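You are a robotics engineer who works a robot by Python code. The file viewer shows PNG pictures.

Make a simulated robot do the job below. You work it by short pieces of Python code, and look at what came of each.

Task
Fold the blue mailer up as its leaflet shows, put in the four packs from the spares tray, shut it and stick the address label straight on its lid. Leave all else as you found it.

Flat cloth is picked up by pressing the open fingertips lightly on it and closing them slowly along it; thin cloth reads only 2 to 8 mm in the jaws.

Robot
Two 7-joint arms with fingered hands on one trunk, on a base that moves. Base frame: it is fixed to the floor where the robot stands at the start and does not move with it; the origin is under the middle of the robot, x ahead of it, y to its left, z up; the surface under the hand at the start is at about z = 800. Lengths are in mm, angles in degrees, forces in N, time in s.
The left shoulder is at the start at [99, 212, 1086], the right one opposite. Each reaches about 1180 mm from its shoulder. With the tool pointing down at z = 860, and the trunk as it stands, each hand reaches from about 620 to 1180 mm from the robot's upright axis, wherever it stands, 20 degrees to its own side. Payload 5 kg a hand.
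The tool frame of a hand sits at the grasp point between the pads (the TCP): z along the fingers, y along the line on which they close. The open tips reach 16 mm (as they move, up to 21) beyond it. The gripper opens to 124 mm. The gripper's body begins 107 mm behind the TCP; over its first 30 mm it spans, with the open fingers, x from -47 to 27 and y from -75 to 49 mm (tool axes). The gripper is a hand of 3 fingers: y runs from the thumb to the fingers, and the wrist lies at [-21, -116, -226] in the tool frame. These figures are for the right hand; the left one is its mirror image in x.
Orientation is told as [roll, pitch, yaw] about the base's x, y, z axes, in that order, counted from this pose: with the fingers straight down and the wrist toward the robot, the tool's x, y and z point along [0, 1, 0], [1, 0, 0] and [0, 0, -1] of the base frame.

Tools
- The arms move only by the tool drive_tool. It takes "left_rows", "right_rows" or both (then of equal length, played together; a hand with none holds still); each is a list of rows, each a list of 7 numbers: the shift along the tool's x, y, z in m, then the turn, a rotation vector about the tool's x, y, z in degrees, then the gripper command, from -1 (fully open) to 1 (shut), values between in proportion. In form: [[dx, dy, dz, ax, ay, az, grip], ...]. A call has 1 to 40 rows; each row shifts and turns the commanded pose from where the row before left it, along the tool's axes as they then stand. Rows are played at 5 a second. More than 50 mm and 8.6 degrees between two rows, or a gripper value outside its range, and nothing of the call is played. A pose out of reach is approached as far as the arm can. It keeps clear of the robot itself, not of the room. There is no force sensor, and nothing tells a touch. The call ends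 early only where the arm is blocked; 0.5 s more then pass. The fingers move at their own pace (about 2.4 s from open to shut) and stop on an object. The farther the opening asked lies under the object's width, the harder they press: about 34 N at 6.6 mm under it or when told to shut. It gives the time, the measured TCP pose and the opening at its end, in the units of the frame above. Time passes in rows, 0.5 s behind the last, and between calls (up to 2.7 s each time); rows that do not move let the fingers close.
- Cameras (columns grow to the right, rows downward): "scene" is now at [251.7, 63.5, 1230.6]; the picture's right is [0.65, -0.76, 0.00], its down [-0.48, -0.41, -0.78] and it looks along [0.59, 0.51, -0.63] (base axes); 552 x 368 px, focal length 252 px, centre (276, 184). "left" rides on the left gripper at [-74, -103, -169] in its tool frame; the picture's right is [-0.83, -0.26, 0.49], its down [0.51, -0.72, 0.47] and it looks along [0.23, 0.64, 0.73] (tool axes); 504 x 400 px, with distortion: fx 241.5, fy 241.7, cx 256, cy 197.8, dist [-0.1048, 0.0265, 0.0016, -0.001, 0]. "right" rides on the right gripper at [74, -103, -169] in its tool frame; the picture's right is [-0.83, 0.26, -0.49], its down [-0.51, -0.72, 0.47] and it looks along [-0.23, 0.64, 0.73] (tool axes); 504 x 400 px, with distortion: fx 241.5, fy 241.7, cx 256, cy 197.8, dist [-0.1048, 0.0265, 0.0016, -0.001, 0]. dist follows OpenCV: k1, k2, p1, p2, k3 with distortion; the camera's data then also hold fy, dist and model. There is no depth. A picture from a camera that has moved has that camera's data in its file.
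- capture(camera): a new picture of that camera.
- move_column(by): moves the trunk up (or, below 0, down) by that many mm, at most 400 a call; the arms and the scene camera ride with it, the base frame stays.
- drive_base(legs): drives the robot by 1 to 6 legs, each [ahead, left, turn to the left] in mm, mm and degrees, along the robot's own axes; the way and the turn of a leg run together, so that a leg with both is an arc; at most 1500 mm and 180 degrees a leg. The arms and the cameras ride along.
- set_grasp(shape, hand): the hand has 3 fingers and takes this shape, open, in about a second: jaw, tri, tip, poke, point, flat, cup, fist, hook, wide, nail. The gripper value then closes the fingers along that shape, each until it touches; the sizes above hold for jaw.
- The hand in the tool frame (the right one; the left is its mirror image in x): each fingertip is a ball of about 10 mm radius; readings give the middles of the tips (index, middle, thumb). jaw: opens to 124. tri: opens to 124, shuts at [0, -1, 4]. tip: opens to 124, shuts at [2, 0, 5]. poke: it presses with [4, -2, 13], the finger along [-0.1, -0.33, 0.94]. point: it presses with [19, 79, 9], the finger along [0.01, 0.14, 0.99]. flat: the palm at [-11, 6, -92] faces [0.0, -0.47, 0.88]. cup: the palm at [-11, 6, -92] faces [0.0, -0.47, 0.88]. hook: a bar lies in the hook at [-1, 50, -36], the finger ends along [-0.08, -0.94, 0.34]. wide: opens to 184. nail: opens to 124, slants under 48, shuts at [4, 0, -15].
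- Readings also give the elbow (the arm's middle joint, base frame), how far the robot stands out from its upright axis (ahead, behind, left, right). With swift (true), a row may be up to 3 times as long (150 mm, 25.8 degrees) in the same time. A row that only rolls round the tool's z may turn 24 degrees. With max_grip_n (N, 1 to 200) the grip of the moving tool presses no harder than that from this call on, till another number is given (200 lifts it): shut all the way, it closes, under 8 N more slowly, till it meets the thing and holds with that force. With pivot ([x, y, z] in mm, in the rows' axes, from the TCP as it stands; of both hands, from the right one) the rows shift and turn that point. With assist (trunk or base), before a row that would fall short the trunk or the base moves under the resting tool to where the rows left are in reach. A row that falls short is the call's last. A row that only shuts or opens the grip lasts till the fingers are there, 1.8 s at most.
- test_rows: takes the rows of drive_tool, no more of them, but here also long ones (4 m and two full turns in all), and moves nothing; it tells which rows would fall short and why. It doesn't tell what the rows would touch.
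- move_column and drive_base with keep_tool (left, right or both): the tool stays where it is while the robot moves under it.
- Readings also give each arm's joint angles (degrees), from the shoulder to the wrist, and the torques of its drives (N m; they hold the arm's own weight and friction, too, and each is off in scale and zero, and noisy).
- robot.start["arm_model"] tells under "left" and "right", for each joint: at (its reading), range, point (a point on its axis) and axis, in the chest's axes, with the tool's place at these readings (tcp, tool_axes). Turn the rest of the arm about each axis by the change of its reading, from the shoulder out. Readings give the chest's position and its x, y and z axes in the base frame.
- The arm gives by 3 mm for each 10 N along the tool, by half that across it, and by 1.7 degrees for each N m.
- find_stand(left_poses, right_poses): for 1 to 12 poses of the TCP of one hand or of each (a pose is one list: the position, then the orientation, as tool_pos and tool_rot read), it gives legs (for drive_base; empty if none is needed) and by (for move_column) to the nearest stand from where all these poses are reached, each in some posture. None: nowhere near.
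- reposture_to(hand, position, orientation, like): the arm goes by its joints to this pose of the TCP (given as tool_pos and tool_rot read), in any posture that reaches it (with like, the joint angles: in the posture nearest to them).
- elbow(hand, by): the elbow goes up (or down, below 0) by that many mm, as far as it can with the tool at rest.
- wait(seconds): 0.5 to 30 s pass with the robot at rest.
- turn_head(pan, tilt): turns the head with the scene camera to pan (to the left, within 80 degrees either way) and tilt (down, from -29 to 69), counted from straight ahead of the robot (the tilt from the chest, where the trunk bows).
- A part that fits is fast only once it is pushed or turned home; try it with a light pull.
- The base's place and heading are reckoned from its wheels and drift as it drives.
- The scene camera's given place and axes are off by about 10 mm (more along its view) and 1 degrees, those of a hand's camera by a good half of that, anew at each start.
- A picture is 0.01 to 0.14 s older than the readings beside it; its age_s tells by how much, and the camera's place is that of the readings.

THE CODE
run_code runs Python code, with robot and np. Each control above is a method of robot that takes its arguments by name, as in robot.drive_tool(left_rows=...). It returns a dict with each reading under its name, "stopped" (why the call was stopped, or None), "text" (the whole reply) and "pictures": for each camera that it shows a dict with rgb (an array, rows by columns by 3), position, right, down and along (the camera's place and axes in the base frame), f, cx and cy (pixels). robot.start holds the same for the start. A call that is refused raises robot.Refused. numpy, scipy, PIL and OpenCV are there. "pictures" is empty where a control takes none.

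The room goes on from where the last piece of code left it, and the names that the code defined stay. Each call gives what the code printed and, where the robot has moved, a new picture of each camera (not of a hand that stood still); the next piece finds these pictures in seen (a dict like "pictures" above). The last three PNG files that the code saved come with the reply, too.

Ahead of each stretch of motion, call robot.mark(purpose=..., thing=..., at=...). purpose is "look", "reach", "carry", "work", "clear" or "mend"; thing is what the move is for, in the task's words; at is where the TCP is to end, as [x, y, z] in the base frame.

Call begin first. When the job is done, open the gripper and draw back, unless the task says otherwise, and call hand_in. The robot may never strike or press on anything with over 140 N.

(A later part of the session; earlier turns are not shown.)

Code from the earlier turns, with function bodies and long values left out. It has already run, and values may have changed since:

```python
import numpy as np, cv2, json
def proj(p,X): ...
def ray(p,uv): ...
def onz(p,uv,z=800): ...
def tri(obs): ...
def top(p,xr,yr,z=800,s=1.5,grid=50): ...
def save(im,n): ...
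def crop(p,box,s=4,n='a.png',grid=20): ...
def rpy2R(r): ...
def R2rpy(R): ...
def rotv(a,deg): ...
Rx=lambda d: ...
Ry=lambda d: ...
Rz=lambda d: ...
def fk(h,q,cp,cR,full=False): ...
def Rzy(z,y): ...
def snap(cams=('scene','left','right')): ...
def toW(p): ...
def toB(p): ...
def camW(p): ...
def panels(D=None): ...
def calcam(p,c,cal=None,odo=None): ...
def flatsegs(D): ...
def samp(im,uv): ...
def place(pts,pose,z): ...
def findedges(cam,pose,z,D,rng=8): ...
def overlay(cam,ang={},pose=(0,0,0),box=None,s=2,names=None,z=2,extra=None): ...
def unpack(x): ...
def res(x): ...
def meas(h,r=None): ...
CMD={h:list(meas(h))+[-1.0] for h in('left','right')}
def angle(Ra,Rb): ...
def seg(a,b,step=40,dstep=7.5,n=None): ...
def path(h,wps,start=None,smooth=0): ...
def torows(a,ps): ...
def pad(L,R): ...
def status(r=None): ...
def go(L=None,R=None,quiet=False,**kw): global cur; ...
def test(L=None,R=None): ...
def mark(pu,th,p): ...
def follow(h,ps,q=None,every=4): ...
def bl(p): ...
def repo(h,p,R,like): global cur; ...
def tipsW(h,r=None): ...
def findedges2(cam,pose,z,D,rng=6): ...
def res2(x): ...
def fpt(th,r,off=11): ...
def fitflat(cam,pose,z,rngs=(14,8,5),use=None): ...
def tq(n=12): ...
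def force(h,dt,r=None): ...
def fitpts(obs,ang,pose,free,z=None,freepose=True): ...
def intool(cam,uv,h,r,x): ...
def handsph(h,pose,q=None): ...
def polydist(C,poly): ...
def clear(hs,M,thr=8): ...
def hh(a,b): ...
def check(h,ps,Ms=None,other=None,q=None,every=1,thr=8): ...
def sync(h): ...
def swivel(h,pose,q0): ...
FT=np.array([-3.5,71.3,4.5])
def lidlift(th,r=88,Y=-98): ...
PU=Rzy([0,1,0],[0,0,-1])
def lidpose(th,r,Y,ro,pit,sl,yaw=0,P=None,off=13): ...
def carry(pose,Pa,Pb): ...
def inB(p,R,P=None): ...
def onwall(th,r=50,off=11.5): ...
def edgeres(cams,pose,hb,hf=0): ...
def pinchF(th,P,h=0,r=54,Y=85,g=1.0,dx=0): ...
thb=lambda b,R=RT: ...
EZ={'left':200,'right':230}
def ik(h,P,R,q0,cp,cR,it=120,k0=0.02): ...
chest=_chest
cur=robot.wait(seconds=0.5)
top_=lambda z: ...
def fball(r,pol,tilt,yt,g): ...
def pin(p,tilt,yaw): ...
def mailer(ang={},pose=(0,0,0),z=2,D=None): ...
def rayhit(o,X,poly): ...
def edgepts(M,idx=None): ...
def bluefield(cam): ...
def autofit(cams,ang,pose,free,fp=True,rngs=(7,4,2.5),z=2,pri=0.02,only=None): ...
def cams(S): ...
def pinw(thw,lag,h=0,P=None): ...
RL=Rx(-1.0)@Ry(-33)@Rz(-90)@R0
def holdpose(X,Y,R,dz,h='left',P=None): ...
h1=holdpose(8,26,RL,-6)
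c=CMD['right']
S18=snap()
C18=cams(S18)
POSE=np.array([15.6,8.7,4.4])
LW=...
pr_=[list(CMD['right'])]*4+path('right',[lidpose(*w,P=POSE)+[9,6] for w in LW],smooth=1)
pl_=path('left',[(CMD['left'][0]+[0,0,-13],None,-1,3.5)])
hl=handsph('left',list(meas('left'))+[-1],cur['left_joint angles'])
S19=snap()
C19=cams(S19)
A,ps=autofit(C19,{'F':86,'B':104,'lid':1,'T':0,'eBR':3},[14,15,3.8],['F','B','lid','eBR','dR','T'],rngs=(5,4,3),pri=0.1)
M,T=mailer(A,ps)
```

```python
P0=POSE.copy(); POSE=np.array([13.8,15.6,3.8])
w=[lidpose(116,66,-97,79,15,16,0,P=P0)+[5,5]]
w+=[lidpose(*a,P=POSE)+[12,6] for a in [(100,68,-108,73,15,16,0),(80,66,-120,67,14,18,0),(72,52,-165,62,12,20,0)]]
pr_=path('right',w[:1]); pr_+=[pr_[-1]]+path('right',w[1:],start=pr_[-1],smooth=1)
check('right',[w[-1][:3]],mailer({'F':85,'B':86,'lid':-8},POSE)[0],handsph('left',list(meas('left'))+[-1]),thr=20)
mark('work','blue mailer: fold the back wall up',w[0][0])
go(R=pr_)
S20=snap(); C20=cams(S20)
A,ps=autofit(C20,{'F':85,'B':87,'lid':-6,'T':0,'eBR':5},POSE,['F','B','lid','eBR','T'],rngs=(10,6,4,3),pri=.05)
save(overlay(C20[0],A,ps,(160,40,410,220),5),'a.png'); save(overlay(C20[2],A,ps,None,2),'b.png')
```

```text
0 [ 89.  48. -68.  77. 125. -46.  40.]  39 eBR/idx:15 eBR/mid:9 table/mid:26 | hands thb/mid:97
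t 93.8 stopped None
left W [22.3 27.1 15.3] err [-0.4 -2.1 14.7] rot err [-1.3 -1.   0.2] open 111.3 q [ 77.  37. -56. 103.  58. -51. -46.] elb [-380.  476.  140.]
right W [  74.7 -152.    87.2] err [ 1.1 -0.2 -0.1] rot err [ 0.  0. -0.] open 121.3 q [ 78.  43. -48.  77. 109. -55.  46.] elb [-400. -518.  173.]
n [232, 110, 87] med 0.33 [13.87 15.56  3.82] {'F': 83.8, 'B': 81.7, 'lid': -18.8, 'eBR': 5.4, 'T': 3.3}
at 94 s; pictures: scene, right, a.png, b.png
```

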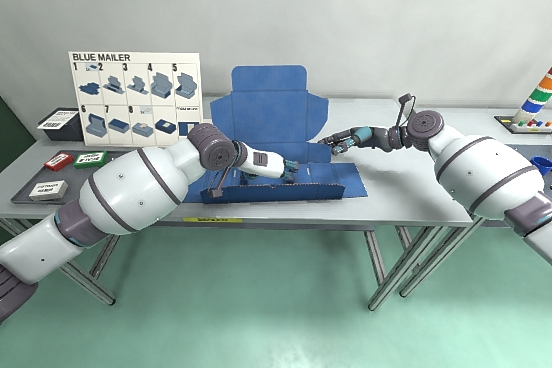

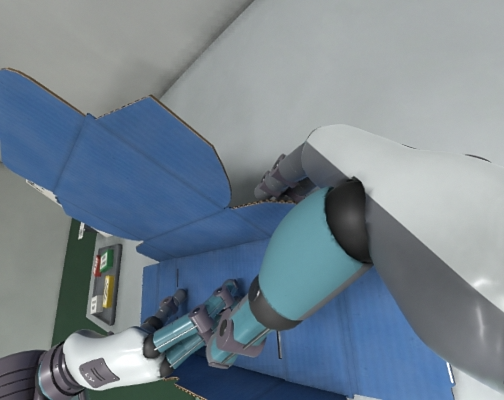

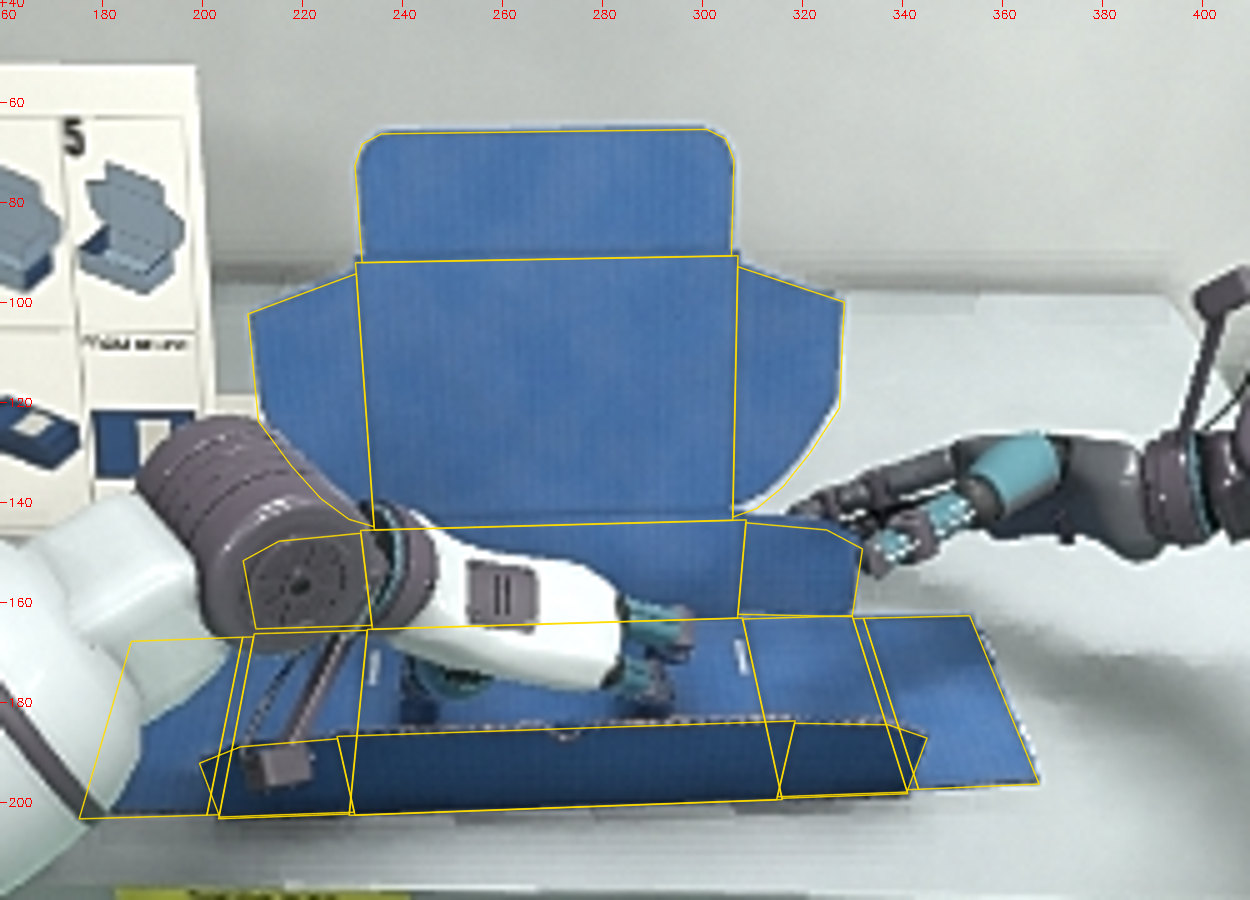

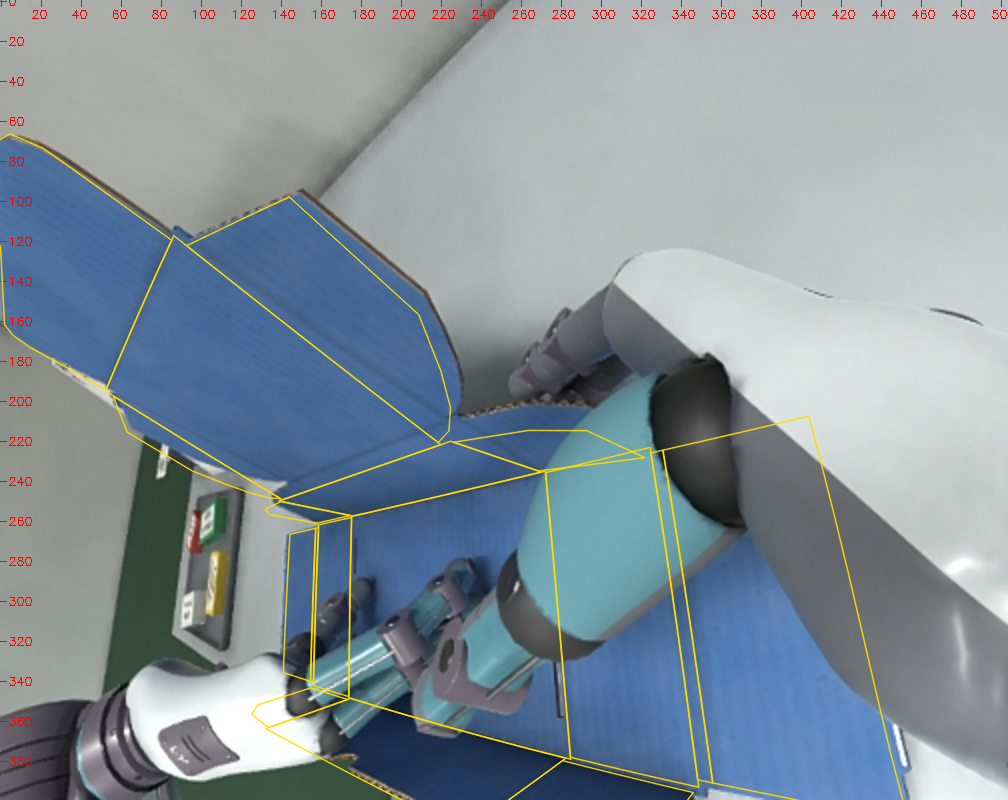

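```python
A,ps=autofit(C20,{'F':85,'B':72,'lid':-5,'T':0,'eBR':5},POSE,['F','B','lid','eBR','T'],rngs=(5,4,3),pri=.05)
save(overlay(C20[0],A,ps,(160,40,410,220),5),'a.png'); save(overlay(C20[2],A,ps,None,2),'b.png')
M,T=mailer(A,ps); print((tipsW('right')-T['B'][1])@T['B'][0],(tipsW('right')-T['eBR'][1])@T['eBR'][0])
```

```text
n [233, 112, 112] med 0.28 [13.83 15.02  3.77] {'F': 83.8, 'B': 70.9, 'lid': -3.8, 'eBR': 5.1, 'T': 1.8}
[[ 143.14 -160.75  -14.27]
 [ 119.84 -167.95   -9.78]
 [ 162.99 -170.99  126.55]] [[ 143.14 -159.31  -17.87]
 [ 119.84 -166.89  -14.04]
 [ 162.99 -182.08  121.48]]
at 94 s; pictures: a.png, b.png
```

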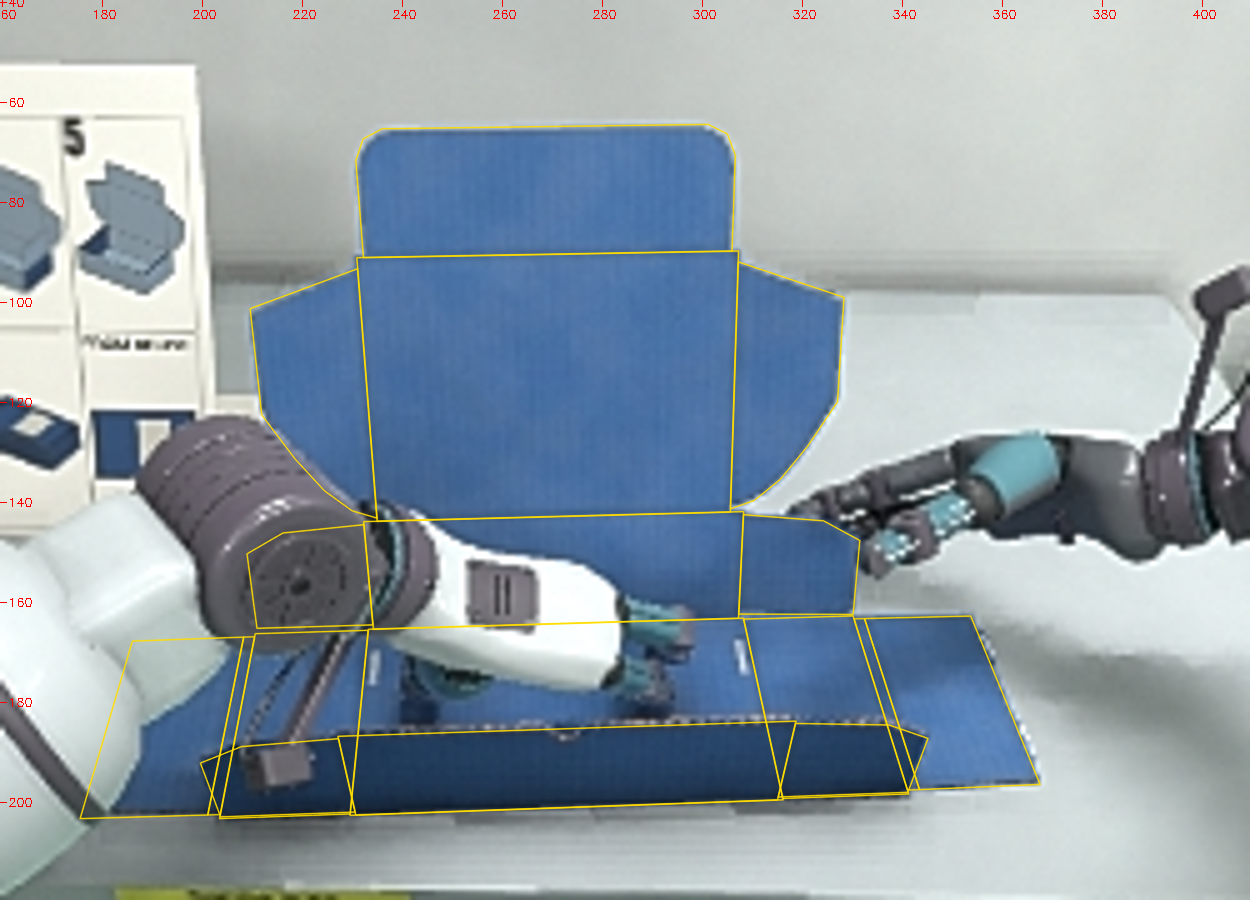

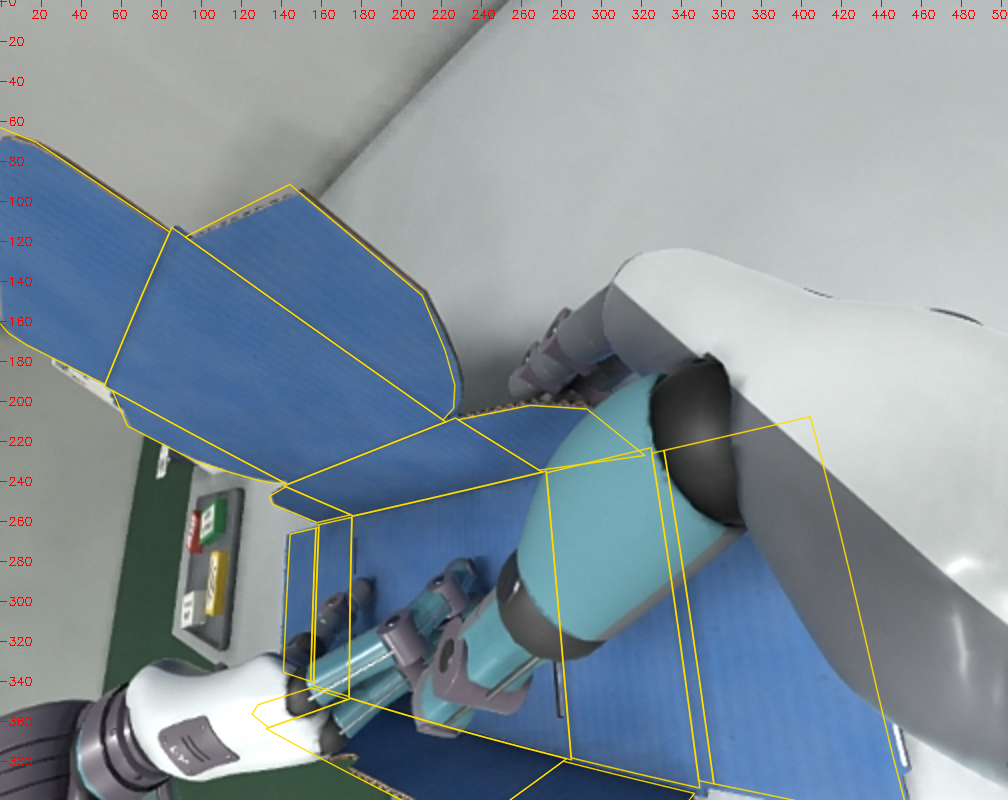

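```python
c=CMD['left']; piv=np.array([c[0][0],c[0][1],c[0][2]])+c[1]@[-5,0,3.5]
Rl=Rz(3)@Ry(-8)@Rz(-3)
nl=[piv+Rl@(c[0]-piv)+[0,0,3],Rl@c[1],-1]
pl_=seg(c,nl,n=4)
m=meas('left'); ml=[m[0]+(nl[0]-c[0])-[0,0,3],Rl@m[1],-1]
hl=handsph('left',ml); 
for B in(124,128,131): print(B,clear(hl,mailer({'F':84,'B':B,'lid':-2},POSE)[0],16))
def contact(h,pose,ang,panel,P,nrm_sign=-1,gap=0,parts=None):
    # shift the hand along the panel's normal till it just touches that panel
    M,T=mailer(ang,P); n=T[panel][0][:,2]*nrm_sign; p=pose[0]+n*40
    C,r,N=handsph(h,[p,pose[1],pose[2]])
    if parts: k=np.isin(N,parts); C,r=C[k],r[k]
    for i in range(30):
        d=(polydist(C,M[panel])-r-1.4).min()-gap
        if d<.05: break
        p=p-n*d; C=C-n*d
    return [p,pose[1],pose[2]]
LW=[(72,60,-112,62,13,18,0),(88,64,-102,66,14,16,0),(104,64,-100,70,14,16,0),(118,63,-100,72,14,17,0),(129,62,-100,73,13,18,0)]
W=[contact('right',lidpose(*w,P=POSE),{'B':w[0]},'B',POSE) for w in LW]
check('right',W,[mailer({'F':84,'B':w[0]},POSE)[0] for w in LW],hl,thr=12)
a=lidpose(116,66,-97,79,15,16,0,P=P0)
for B in (116,118,120,122): print(B,clear(handsph('right',[a[0]+[-1,0,4],a[1],-1]),{'B':mailer({'B':B},POSE)[0]['B']},30))
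```

```text
124 base/idx:-4 base/mid:12 base/thb:-4 F/idx:7 F/thb:11 F/palm1:2 lid/wrist:15 T/wrist:13 dL/wrist:16 table/idx:-1
128 base/idx:-4 base/mid:12 base/thb:-4 F/idx:7 F/thb:11 F/palm1:2 lid/palm2:12 lid/wrist:-1 T/palm2:14 T/wrist:-4 dL/wrist:1 table/idx:-1
131 base/idx:-4 base/mid:12 base/thb:-4 F/idx:7 F/thb:11 F/palm1:2 B/mid:15 lid/mid:11 lid/palm2:1 lid/wrist:-12 T/palm2:3 T/wrist:-16 dL/wrist:-10 table/idx:-1
0 [ 91.  46. -71.  79. 126. -43.  41.]  38 B/idx:2 B/mid:-0 lid/idx:4 eBR/idx:1 eBR/mid:-4 dR/idx:-3 | hands thb/mid:63
1 [ 92.  47. -75.  81. 135. -40.  33.]  29 B/idx:7 B/mid:-0 lid/idx:7 lid/mid:12 eBR/idx:8 eBR/mid:-0 dR/idx:1 | hands thb/mid:64
2 [ 92.  49. -76.  84. 138. -38.  27.]  26 B/mid:-0 lid/idx:12 lid/mid:11 eBR/mid:4 dR/idx:10 | hands mid/mid:57
3 [ 91.  51. -76.  86. 137. -36.  25.]  27 B/mid:-0 lid/mid:10 eBR/mid:6 | hands mid/mid:47
4 [ 91.  52. -76.  89. 135. -34.  27.]  29 B/mid:-0 lid/mid:10 eBR/mid:6 dR/thb:0 | hands mid/mid:38
116 B/idx:12 B/mid:-2
118 B/idx:15 B/mid:-0
120 B/idx:17 B/mid:2
122 B/idx:20 B/mid:4
at 94 s; pictures: none, as the robot has not moved
```

```python
LW=[(72,60,-112,62,13,18,0),(88,64,-102,66,14,16,0),(104,64,-100,72,14,16,0),(118,63,-100,77,13,16,0),(127.5,62,-100,80,12,16,0)]
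W=[contact('right',lidpose(*w,P=POSE),{'B':w[0]},'B',POSE) for w in LW]
W[-1][0]+=[0,0,-2]
check('right',W[-2:],[mailer({'F':84,'B':w[0]},POSE)[0] for w in LW[-2:]],hl,thr=20)
Rl=Rz(3)@Ry(-7)@Rz(-3); nl=[piv+Rl@(c[0]-piv)+[0,0,3],Rl@c[1],-1]; pl_=seg(c,nl,n=4)
pr_=path('right',[w+[13,6] for w in W[:3]]+[w+[7,6] for w in W[3:]],smooth=1)
mark('work','blue mailer: fold the back wall up',W[-1][0])
go(L=pl_,R=pr_)
S21=snap(); C21=cams(S21)
A,ps=autofit(C21,{'F':85,'B':127,'lid':-3,'T':0,'eBR':0},POSE,['F','B','lid','eBR','T'],rngs=(6,4,3),pri=.05)
save(overlay(C21[0],A,ps,(160,60,410,220),5),'a.png'); save(overlay(C21[2],A,ps,None,2),'b.png')
```

```text
0 [ 87.  50. -71.  86. 137. -36.  19.]  27 B/idx:15 B/mid:-0 lid/idx:15 lid/mid:11 eBR/idx:16 eBR/mid:7 dR/idx:15 dR/mid:14 | hands mid/mid:47
1 [ 89.  52. -77.  88. 145. -31.  10.]  19 F/thb:11 B/idx:16 B/mid:-1 lid/idx:16 lid/mid:12 eFR/thb:13 eBR/idx:17 eBR/mid:5 dR/idx:16 dR/mid:15 dR/thb:16 | hands mid/mid:39
t 97.2 stopped None
left W [20.8 26.8 18.8] err [-1.2 -2.4 14.9] rot err [-1.5 -0.9 -0.3] open 111.3 q [ 74.  38. -56. 106.  51. -47. -46.] elb [-395.  484.  132.]
right W [ 14.7 -99.   83.6] err [3.  0.  2.1] rot err [ 0.3 -0.6 -0.4] open 121.3 q [ 67.  43. -42.  88. 113. -45.  28.] elb [-448. -520.  126.]
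n [191, 78, 225] med 0.43 [12.12 17.14  3.47] {'F': 87.0, 'B': 123.6, 'lid': -0.8, 'eBR': -0.7, 'T': -6.8}
at 98 s; pictures: scene, right, left, a.png, b.png
```

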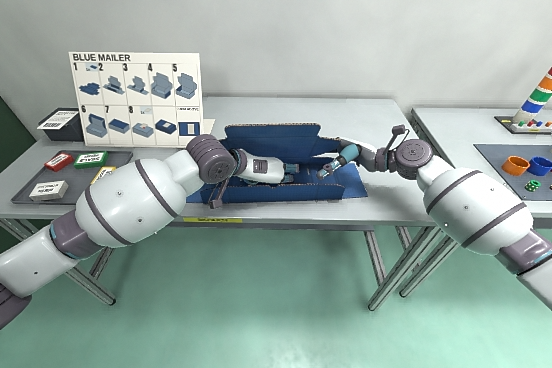

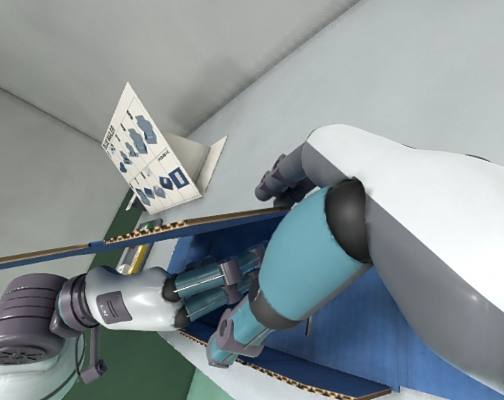

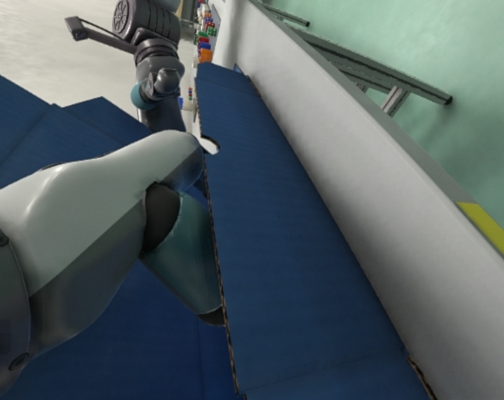

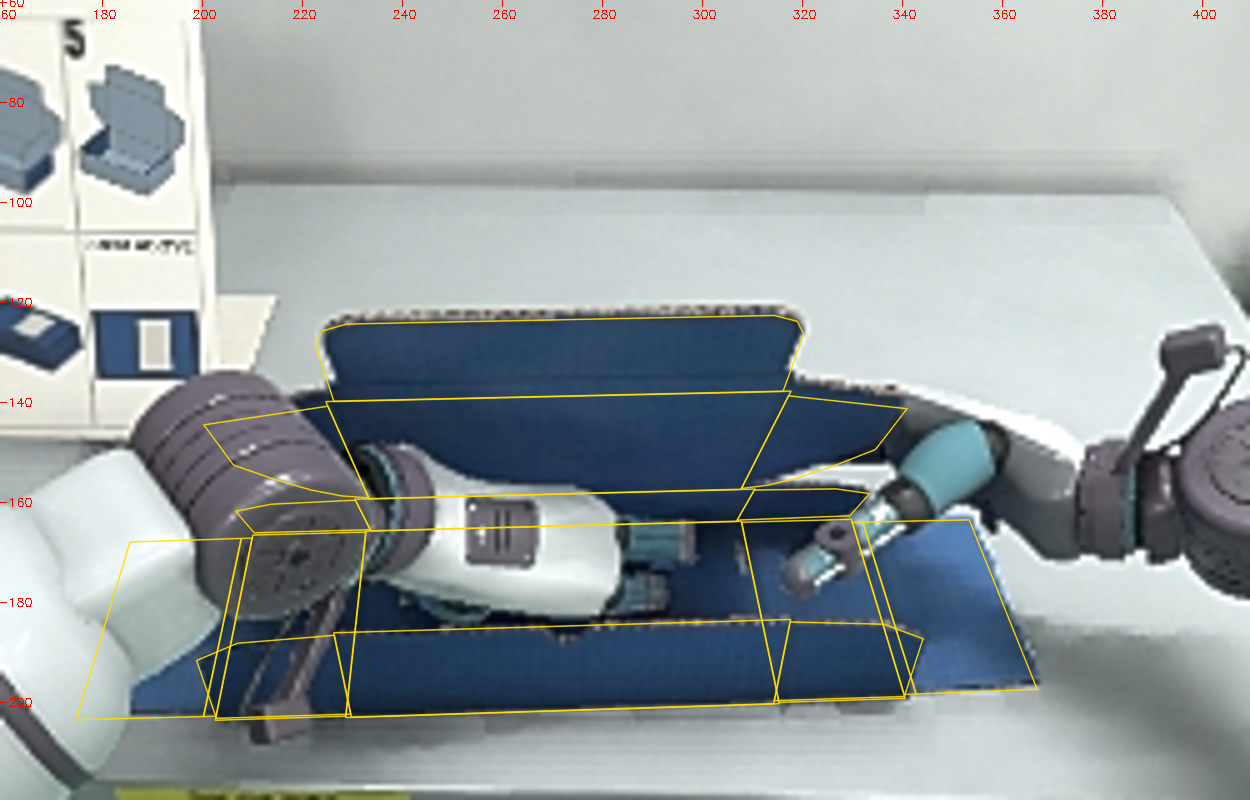

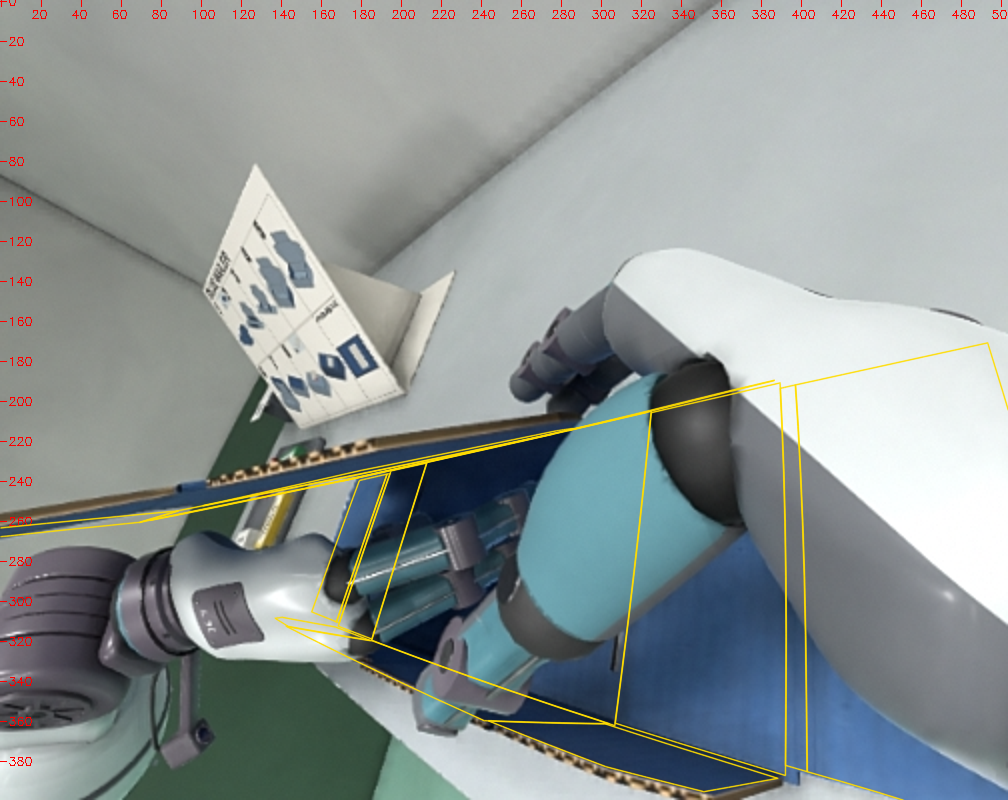

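```python
A,ps=autofit(C21,{'F':84,'B':119,'lid':0,'T':0,'eBR':0},[13,16,3.6],['B'],rngs=(4,3),pri=.05)
POSE=np.array([13.3,16,3.6])
n=Rz(3.6)@np.array([-np.sin(np.radians(122)),0,np.cos(np.radians(122))])
e=[CMD['right'][0]+n*4.5,CMD['right'][1],-1]
w=[lidpose(*a,P=POSE)+[12,6] for a in [(106,64,-106,75,14,16,0),(88,64,-120,68,14,18,0),(76,50,-168,62,12,21,0)]]
pr_=[e,e]+path('right',w,start=e,smooth=1)
Rl=Rz(3)@Ry(7)@Rz(-3)
mark('work','blue mailer: fold the back wall up',e[0])
go(R=pr_)
S22=snap(); C22=cams(S22)
for B0 in (80,88):
    A,ps=autofit(C22,{'F':84,'B':B0,'lid':-1,'T':0,'eBR':3},POSE,['B','lid','eBR'],rngs=(6,4,3),pri=.1)
save(overlay(C22[0],A,ps,(160,40,410,220),5),'a.png'); save(overlay(C22[2],A,ps,None,2),'b.png')
```

```text
n [174, 92, 187] med 0.51 [12.21 16.21  3.73] {'B': 120.2}
t 100.5 stopped None
left W [20.8 26.7 18.8] err [-1.2 -2.5 14.9] rot err [-1.5 -0.9 -0.4] open 111.0 q [ 74.  38. -56. 106.  51. -46. -46.] elb [-395.  484.  132.]
right W [  70.6 -152.8   86.9] err [ 1.6  1.3 -0.4] rot err [ 0.1  0.1 -0.1] open 121.3 q [ 78.  44. -49.  79. 108. -55.  47.] elb [-400. -524.  179.]
n [223, 88, 140] med 0.48 [12.12 15.29  3.53] {'B': 83.6, 'lid': 0.0, 'eBR': 3.9}
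n [220, 90, 132] med 0.41 [12.29 14.81  3.69] {'B': 84.3, 'lid': 0.4, 'eBR': 3.8}
at 101 s; pictures: scene, right, a.png, b.png
```

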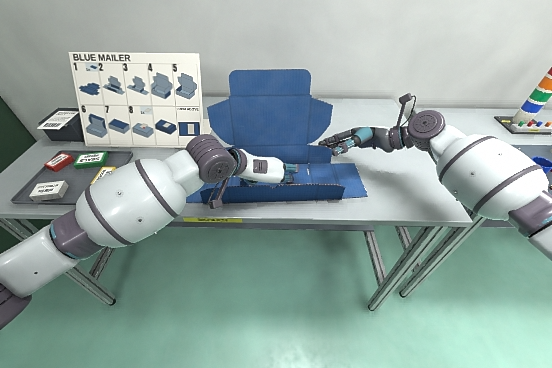

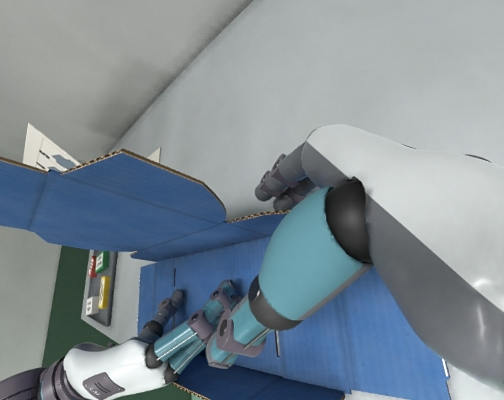

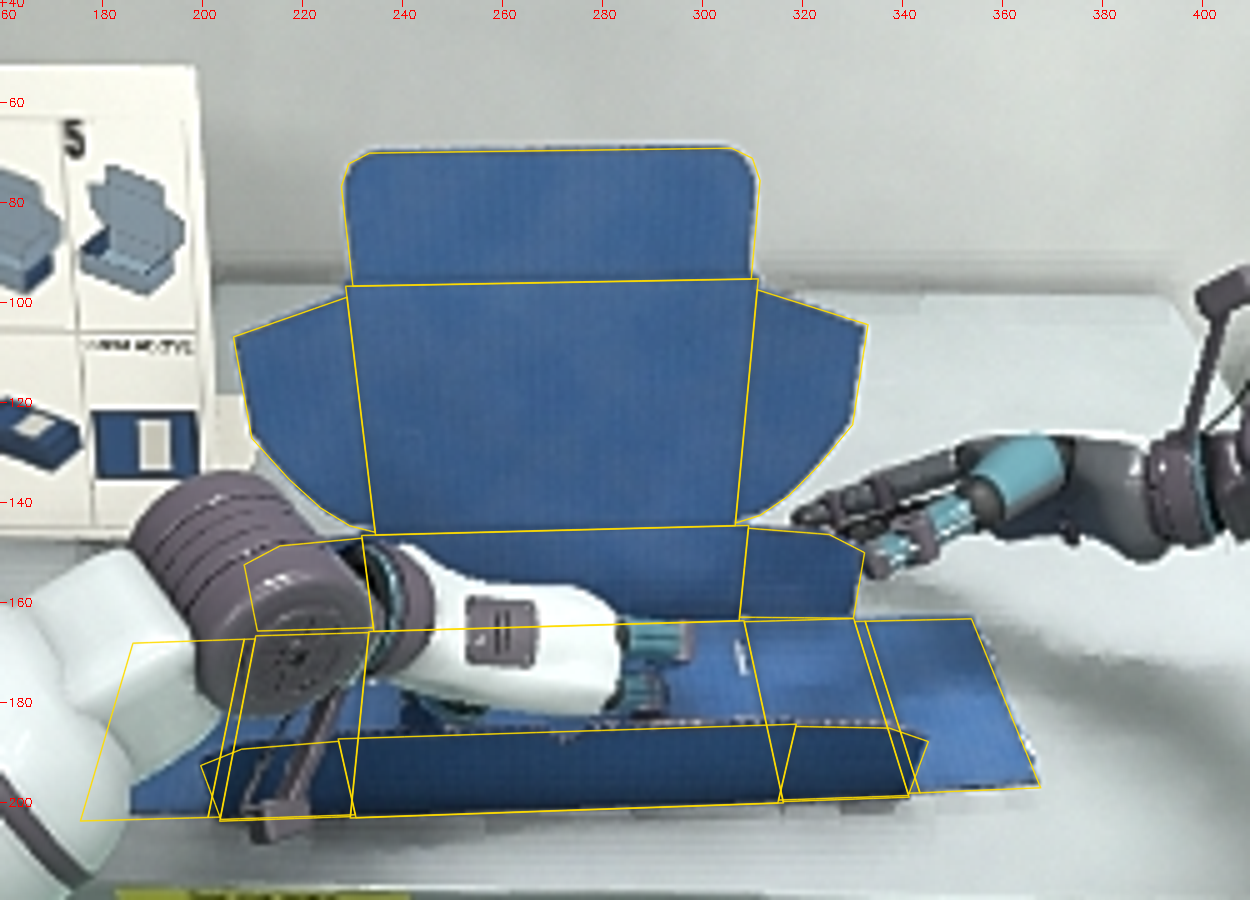

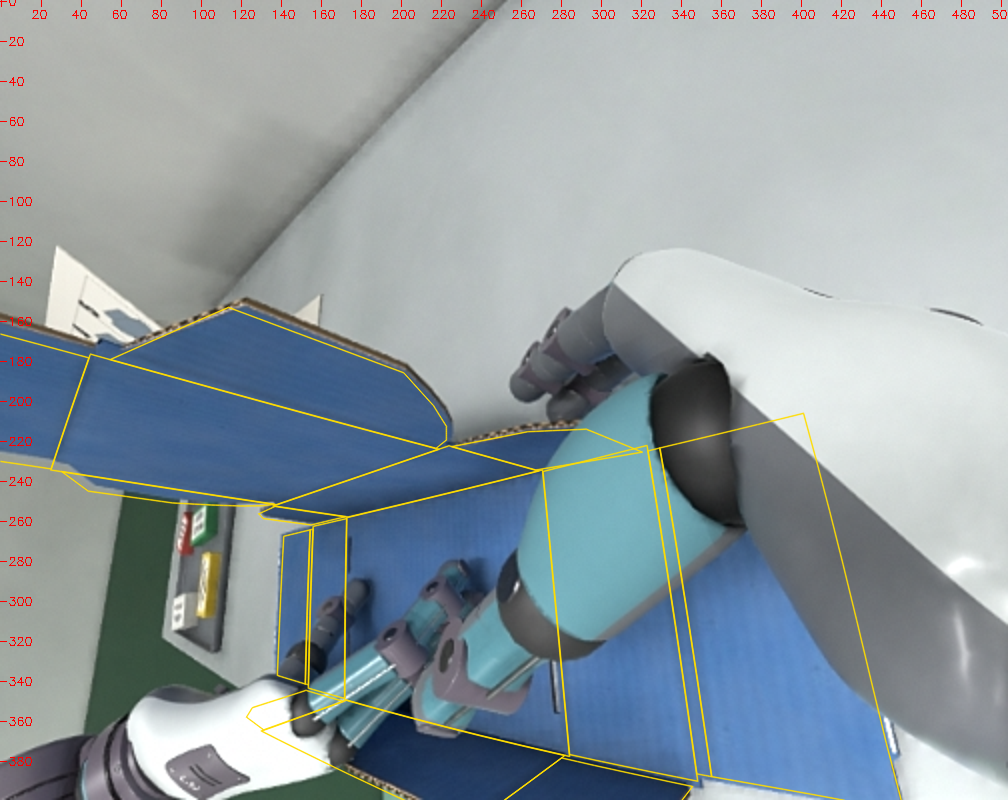

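```python
POSE=np.array([12.3,15.2,3.6])
hl=handsph('left',list(meas('left'))+[-1])
for e in(115,122,128): print(e,clear(hl,{k:v for k,v in mailer({'F':88,'B':88,'eBR':e,'eFR':e},POSE)[0].items() if k[0]=='e'},25))
def earpose(w,s,ph,R,r=52,Z=42,P=None,ref=FT,wall=88,gap=0,h='right'):
    P=POSE if P is None else P; f=1 if w=='B' else -1; t=np.radians(ph)
    p=np.array([f*(80-r*np.sin(t)+12*np.cos(t)),s*(120+r*np.cos(t)+12*np.sin(t)),Z])
    a=inB(p-R@ref,R,P)+[-1.0]; n='e'+w+('L' if s>0 else 'R')
    return contact(h,a,{w:wall,n:ph},n,P,gap=gap,parts=['idx','mid'])
Re=Rx(-22)@Ry(-56)@Rx(12)@PU
phs=[8,25,42,58,74,88,100,110,118]
W=[earpose('B',-1,p,Re) for p in phs]
EZ['right']=170
check('right',W,[mailer({'F':84,'B':88,'eBR':p},POSE)[0] for p in phs],hl,thr=12)
print([ (w[0]+w[1]@FT).round(0) for w in W],tipsW('right'))
```

```text
115 eFR/idx:20 eFR/mid:13 eBR/idx:18 eBR/mid:10 table/idx:3
122 eFR/idx:14 eFR/mid:8 eBR/idx:13 eBR/mid:4 table/idx:3
128 eFR/idx:10 eFR/mid:7 eBR/idx:11 eBR/mid:1 table/idx:3
0 [ 76.  44. -45.  81. 103. -58.  56.]  57 eBR/idx:10 eBR/mid:-0 | hands thb/mid:101
1 [ 75.  46. -44.  85. 103. -58.  57.]  57 eBR/idx:8 eBR/mid:-0 | hands thb/mid:104
2 [ 73.  48. -44.  88. 102. -56.  59.]  56 eBR/idx:5 eBR/mid:-0 | hands idx/mid:91
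3 [ 72.  49. -45.  91. 101. -55.  61.]  53 eBR/idx:1 eBR/mid:-0 | hands idx/mid:76
4 [ 72.  49. -45.  93. 100. -54.  62.]  51 eBR/idx:-0 eBR/mid:3 | hands idx/mid:62
5 [ 72.  49. -46.  95. 100. -53.  64.]  49 eBR/idx:-0 eBR/mid:6 | hands idx/mid:51
6 [ 72.  49. -47.  95.  99. -52.  65.]  49 eBR/idx:-0 eBR/mid:9 | hands idx/mid:41
7 [ 72.  49. -47.  96.  98. -51.  66.]  48 eBR/idx:-0 eBR/mid:11 | hands idx/mid:33
8 [ 73.  48. -48.  96.  98. -51.  67.]  48 eBR/idx:-0 eBR/mid:12 | hands idx/mid:27
[array([ 113., -153.,   42.]), array([  96., -154.,   42.]), array([  78., -149.,   42.]), array([  64., -140.,   42.]), array([  55., -129.,   42.]), array([  49., -119.,   42.]), array([  46., -109.,   42.]), array([  45., -101.,   42.]), array([ 45., -94.,  42.])] [[ 134.14 -140.61   57.75]
 [ 123.67 -147.61   36.78]
 [   8.21 -156.4   122.29]]
at 101 s; pictures: none, as the robot has not moved
```

```python
phs=[8,25,42,58,74,88,100,110,120]
W=[earpose('B',-1,p,Re) for p in phs]
pr_=path('right',[w+[11,6] for w in W],smooth=1)
mark('work','blue mailer: fold the back right ear in',W[-1][0])
go(R=pr_)
S23=snap(); C23=cams(S23)
A,ps=autofit(C23,{'F':84,'B':88,'lid':0,'T':0,'eBR':115},POSE,['B','lid','eBR'],rngs=(8,5,3),pri=.1)
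save(overlay(C23[0],A,ps,(250,110,390,210),8),'a.png'); save(overlay(C23[2],A,ps,(100,150,400,400),3),'b.png')
```

```text
t 104.4 stopped None
left W [20.7 26.6 18.8] err [-1.3 -2.6 14.9] rot err [-1.5 -0.9 -0.4] open 110.9 q [ 74.  38. -55. 106.  51. -47. -46.] elb [-395.  484.  132.]
right W [ -8.1 -96.5  87.8] err [1.2 1.  0.1] rot err [ 0.2 -0.1 -0.3] open 121.6 q [ 76.  50. -53.  96. 100. -48.  66.] elb [-433. -559.  185.]
n [211, 85, 122] med 0.3 [12.44 13.83  3.6 ] {'B': 80.6, 'lid': 2.9, 'eBR': 116.7}
at 105 s; pictures: scene, right, a.png, b.png
```

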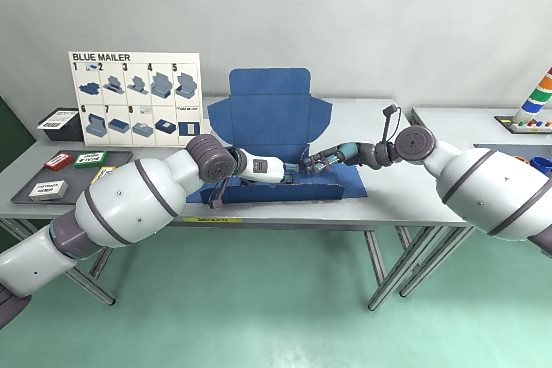

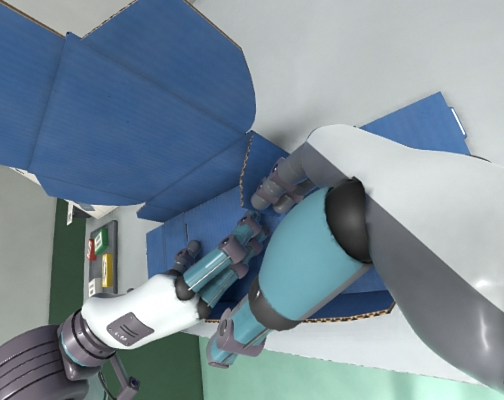

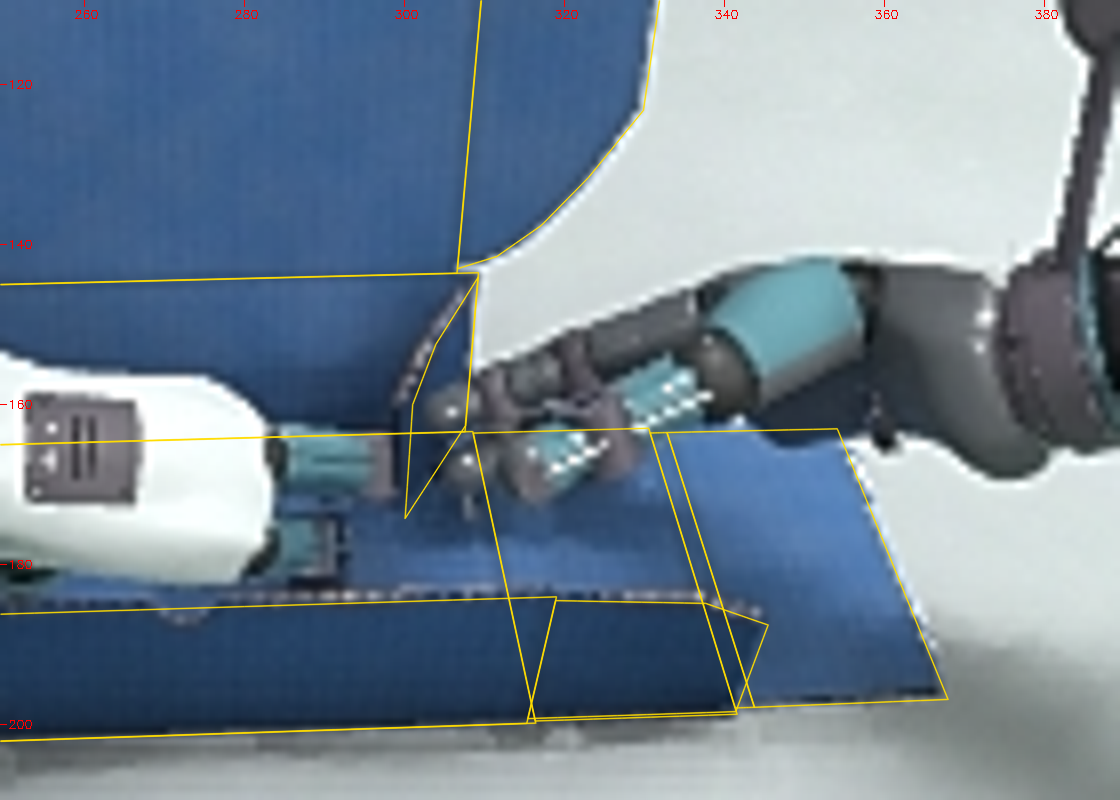

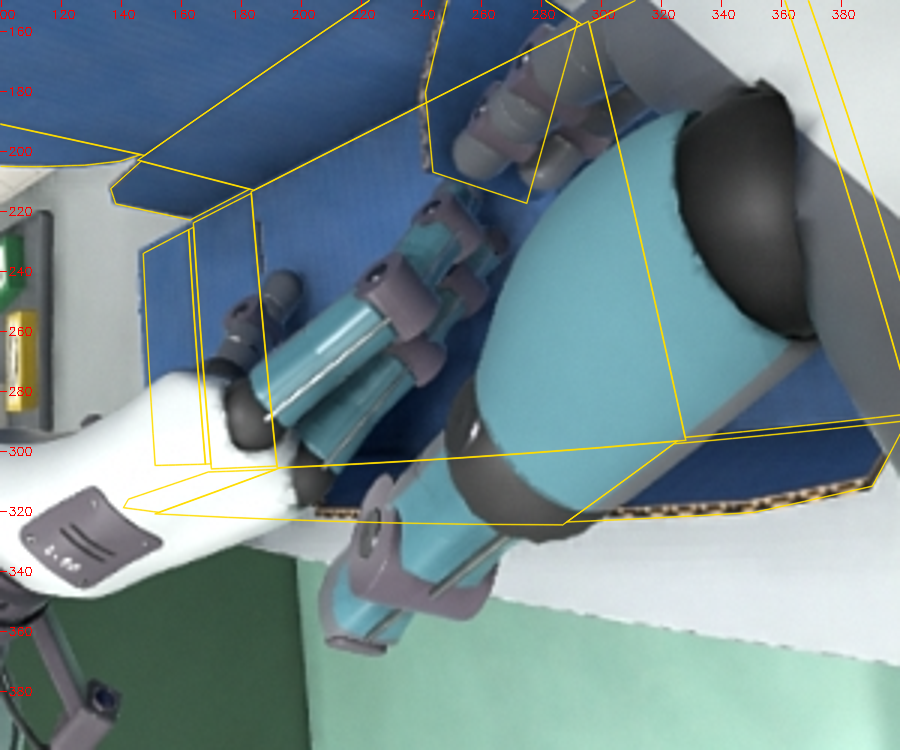

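```python
phs=[0,15,30,45,60,75,90,102,112,121]
WF=[earpose('F',-1,p,Re,wall=86) for p in phs]
check('right',WF,[mailer({'F':86,'B':83,'eBR':88,'eFR':p},POSE)[0] for p in phs],hl,thr=12,every=2)
print([ (w[0]+w[1]@FT).round(0) for w in WF])
ft=lambda p,R=Re:[np.array(p,float)-R@FT,R,-1.0]
s0=WF[0][0]+Re@FT+[-8,0,0]
pr_=path('right',[ft([42,-140,45])+[16],ft([5,-205,52])+[28],ft([-55,-222,52])+[28],ft([s0[0]-8,-212,46])+[22],ft(s0)+[16]],smooth=1)
check('right',pr_,mailer({'F':84,'B':83,'eBR':88},POSE)[0],hl,thr=8,every=2)
mark('reach','blue mailer: front right ear',pr_[-1][0])
go(R=pr_)
S24=snap(); C24=cams(S24)
A,ps=autofit(C24,{'F':84,'B':83,'lid':0,'T':0,'eBR':88},POSE,['F','B','lid','eBR'],rngs=(6,4,3),pri=.1)
save(overlay(C24[0],A,ps,(250,110,390,210),8),'a.png'); save(overlay(C24[2],A,ps,None,2),'b.png')
```

```text
0 [ 51.  60. -30. 112.  99. -51.  66.]  32 eFR/idx:-0 eFR/mid:7 | hands idx/mid:114
2 [ 56.  58. -33. 108. 100. -52.  64.]  36 eFR/idx:-0 | hands idx/mid:101
4 [ 61.  56. -38. 105.  99. -52.  65.]  39 eFR/idx:-0 | hands idx/mid:79
6 [ 66.  54. -43. 104.  98. -51.  67.]  40 eFR/idx:-0 eFR/mid:7 | hands idx/mid:48
8 [ 67.  53. -46. 105.  95. -49.  70.]  39 eFR/idx:-0 eFR/mid:1 | hands idx/mid:25
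9 [ 68.  52. -46. 105.  95. -48.  72.]  39 eFR/idx:2 eFR/mid:-0 | hands idx/mid:19
[array([ -79., -163.,   41.]), array([ -64., -166.,   41.]), array([ -49., -165.,   41.]), array([ -35., -159.,   42.]), array([ -22., -150.,   42.]), array([ -12., -137.,   42.]), array([  -7., -121.,   42.]), array([  -7., -108.,   42.]), array([ -8., -97.,  42.]), array([-11., -89.,  42.])]
0 [ 72.  49. -47.  97.  97. -51.  67.]  47 eBR/idx:-11 eBR/mid:-6 | hands idx/mid:39
2 [ 69.  52. -43.  98.  97. -51.  67.]  46  | hands idx/mid:70
4 [ 63.  55. -36. 100. 100. -53.  65.]  44  | hands idx/mid:109
6 [ 56.  58. -29. 103. 101. -54.  63.]  41  | hands idx/mid:137
8 [ 48.  60. -23. 109. 101. -54.  64.]  35  | hands idx/mid:154
10 [ 41.  61. -19. 114.  99. -52.  66.]  30  | hands idx/mid:158
12 [ 45.  61. -24. 115.  96. -50.  69.]  29  | hands idx/mid:135
13 [ 47.  60. -27. 115.  95. -49.  71.]  29 eFR/idx:7 | hands idx/mid:121
t 108.2 stopped None
left W [20.7 26.6 18.9] err [-1.3 -2.6 15. ] rot err [-1.5 -0.9 -0.4] open 110.8 q [ 74.  38. -55. 106.  51. -47. -46.] elb [-398.  481.  131.]
right W [-141.2 -168.    87.4] err [0.3 0.7 0.5] rot err [ 0.1 -0.1  0.1] open 118.4 q [ 63.  69. -49. 115. 103. -37.  68.] elb [-560. -648.  248.]
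n [224, 88, 215] med 0.51 [12.74 14.34  3.69] {'F': 84.6, 'B': 76.8, 'lid': 2.9, 'eBR': 81.9}
at 109 s; pictures: scene, right, a.png, b.png
```

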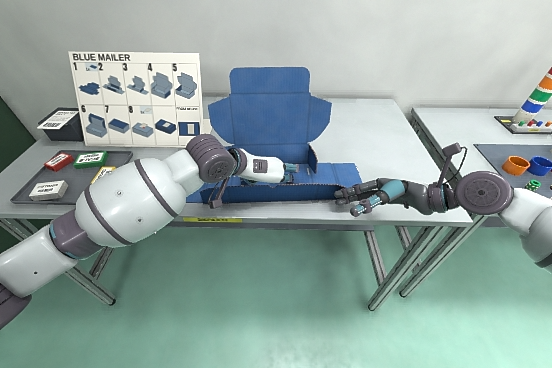

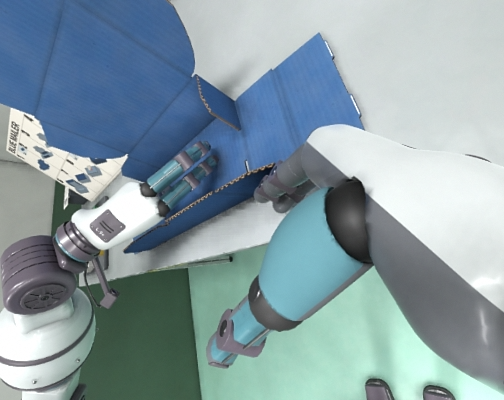

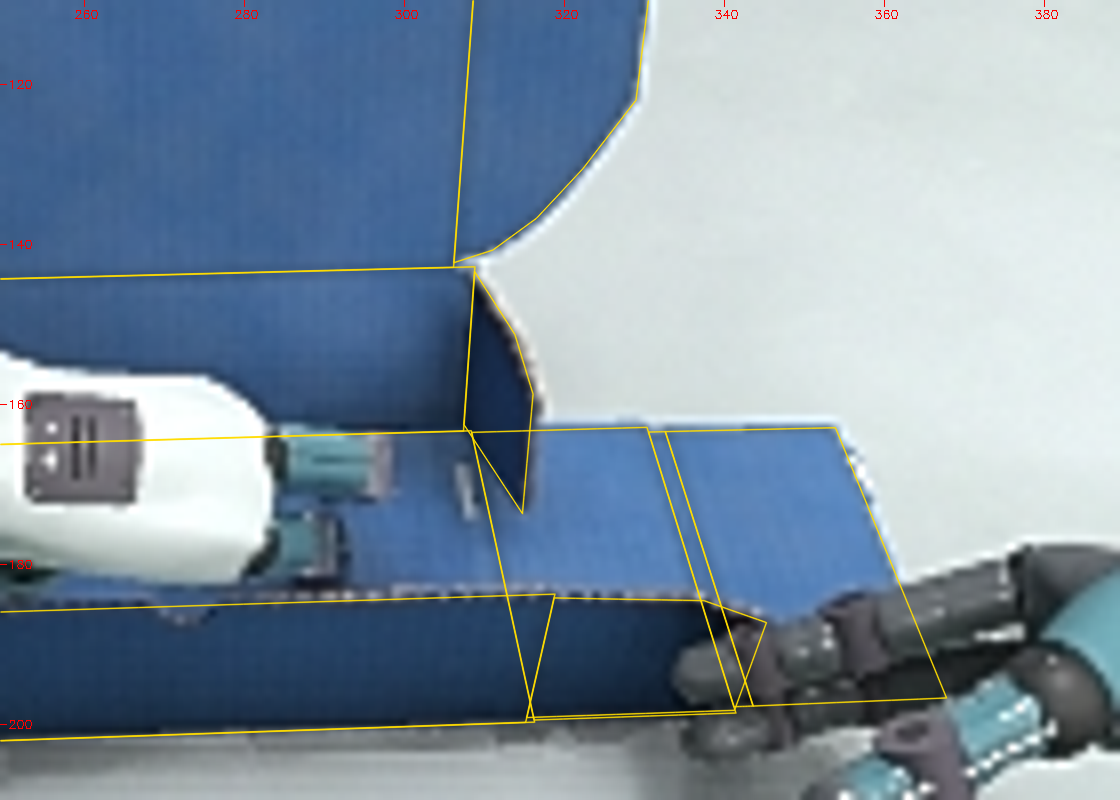

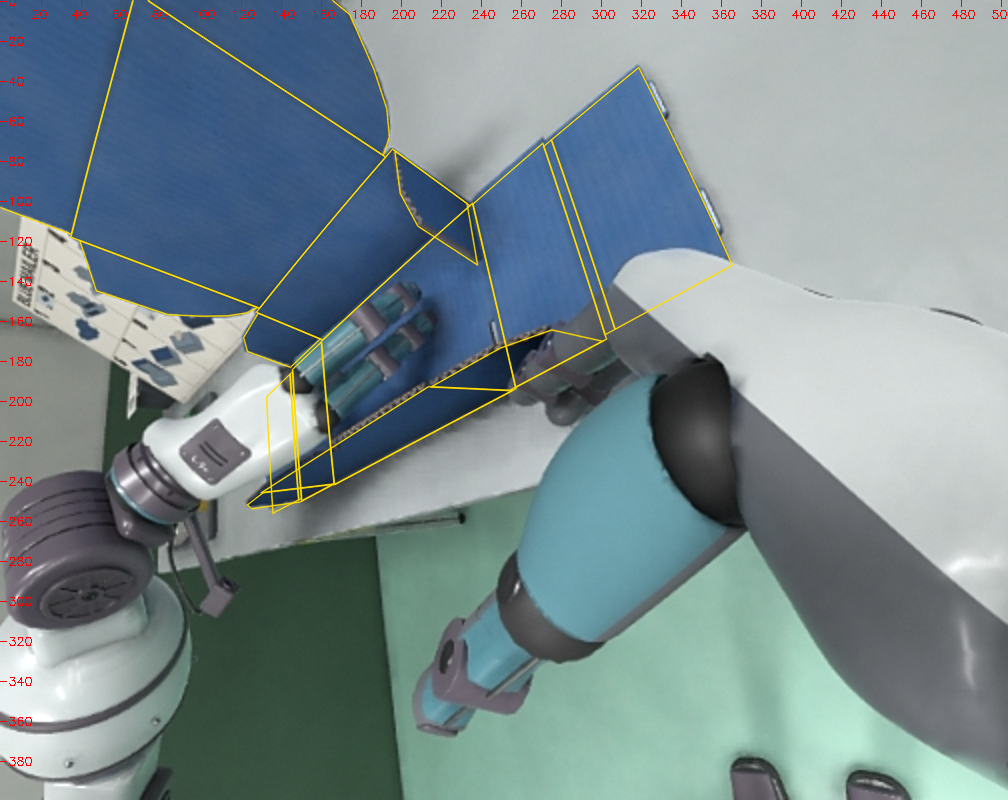

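```python
phs=[0,15,30,45,60,75,90,102,112,123]
WF=[earpose('F',-1,p,Re,wall=86) for p in phs]
pr_=path('right',[w+[12,6] for w in WF],smooth=1)
mark('work','blue mailer: fold the front right ear in',WF[-1][0])
go(R=pr_)
S25=snap(); C25=cams(S25)
A,ps=autofit(C25,{'F':84,'B':77,'lid':2,'T':0,'eBR':81,'eFR':120},POSE,['F','B','lid','eBR','eFR'],rngs=(6,4,3),pri=.1)
save(overlay(C25[0],A,ps,(250,110,390,210),8),'a.png'); save(overlay(C25[2],A,ps,(100,50,400,300),4),'b.png')
```

```text
t 112.5 stopped None
left W [20.8 26.6 18.9] err [-1.2 -2.7 15. ] rot err [-1.3 -1.  -0.5] open 110.8 q [ 75.  38. -56. 106.  51. -46. -46.] elb [-392.  482.  134.]
right W [-65.7 -93.4  88.6] err [ 0.7 -0.   1.1] rot err [-0.2 -0.3 -0. ] open 122.1 q [ 73.  55. -54. 106.  98. -44.  71.] elb [-472. -587.  196.]
n [204, 83, 167] med 0.46 [12.7  12.5   3.75] {'F': 87.0, 'B': 77.2, 'lid': 2.1, 'eBR': 82.1, 'eFR': 123.0}
at 113 s; pictures: scene, right, a.png, b.png
```

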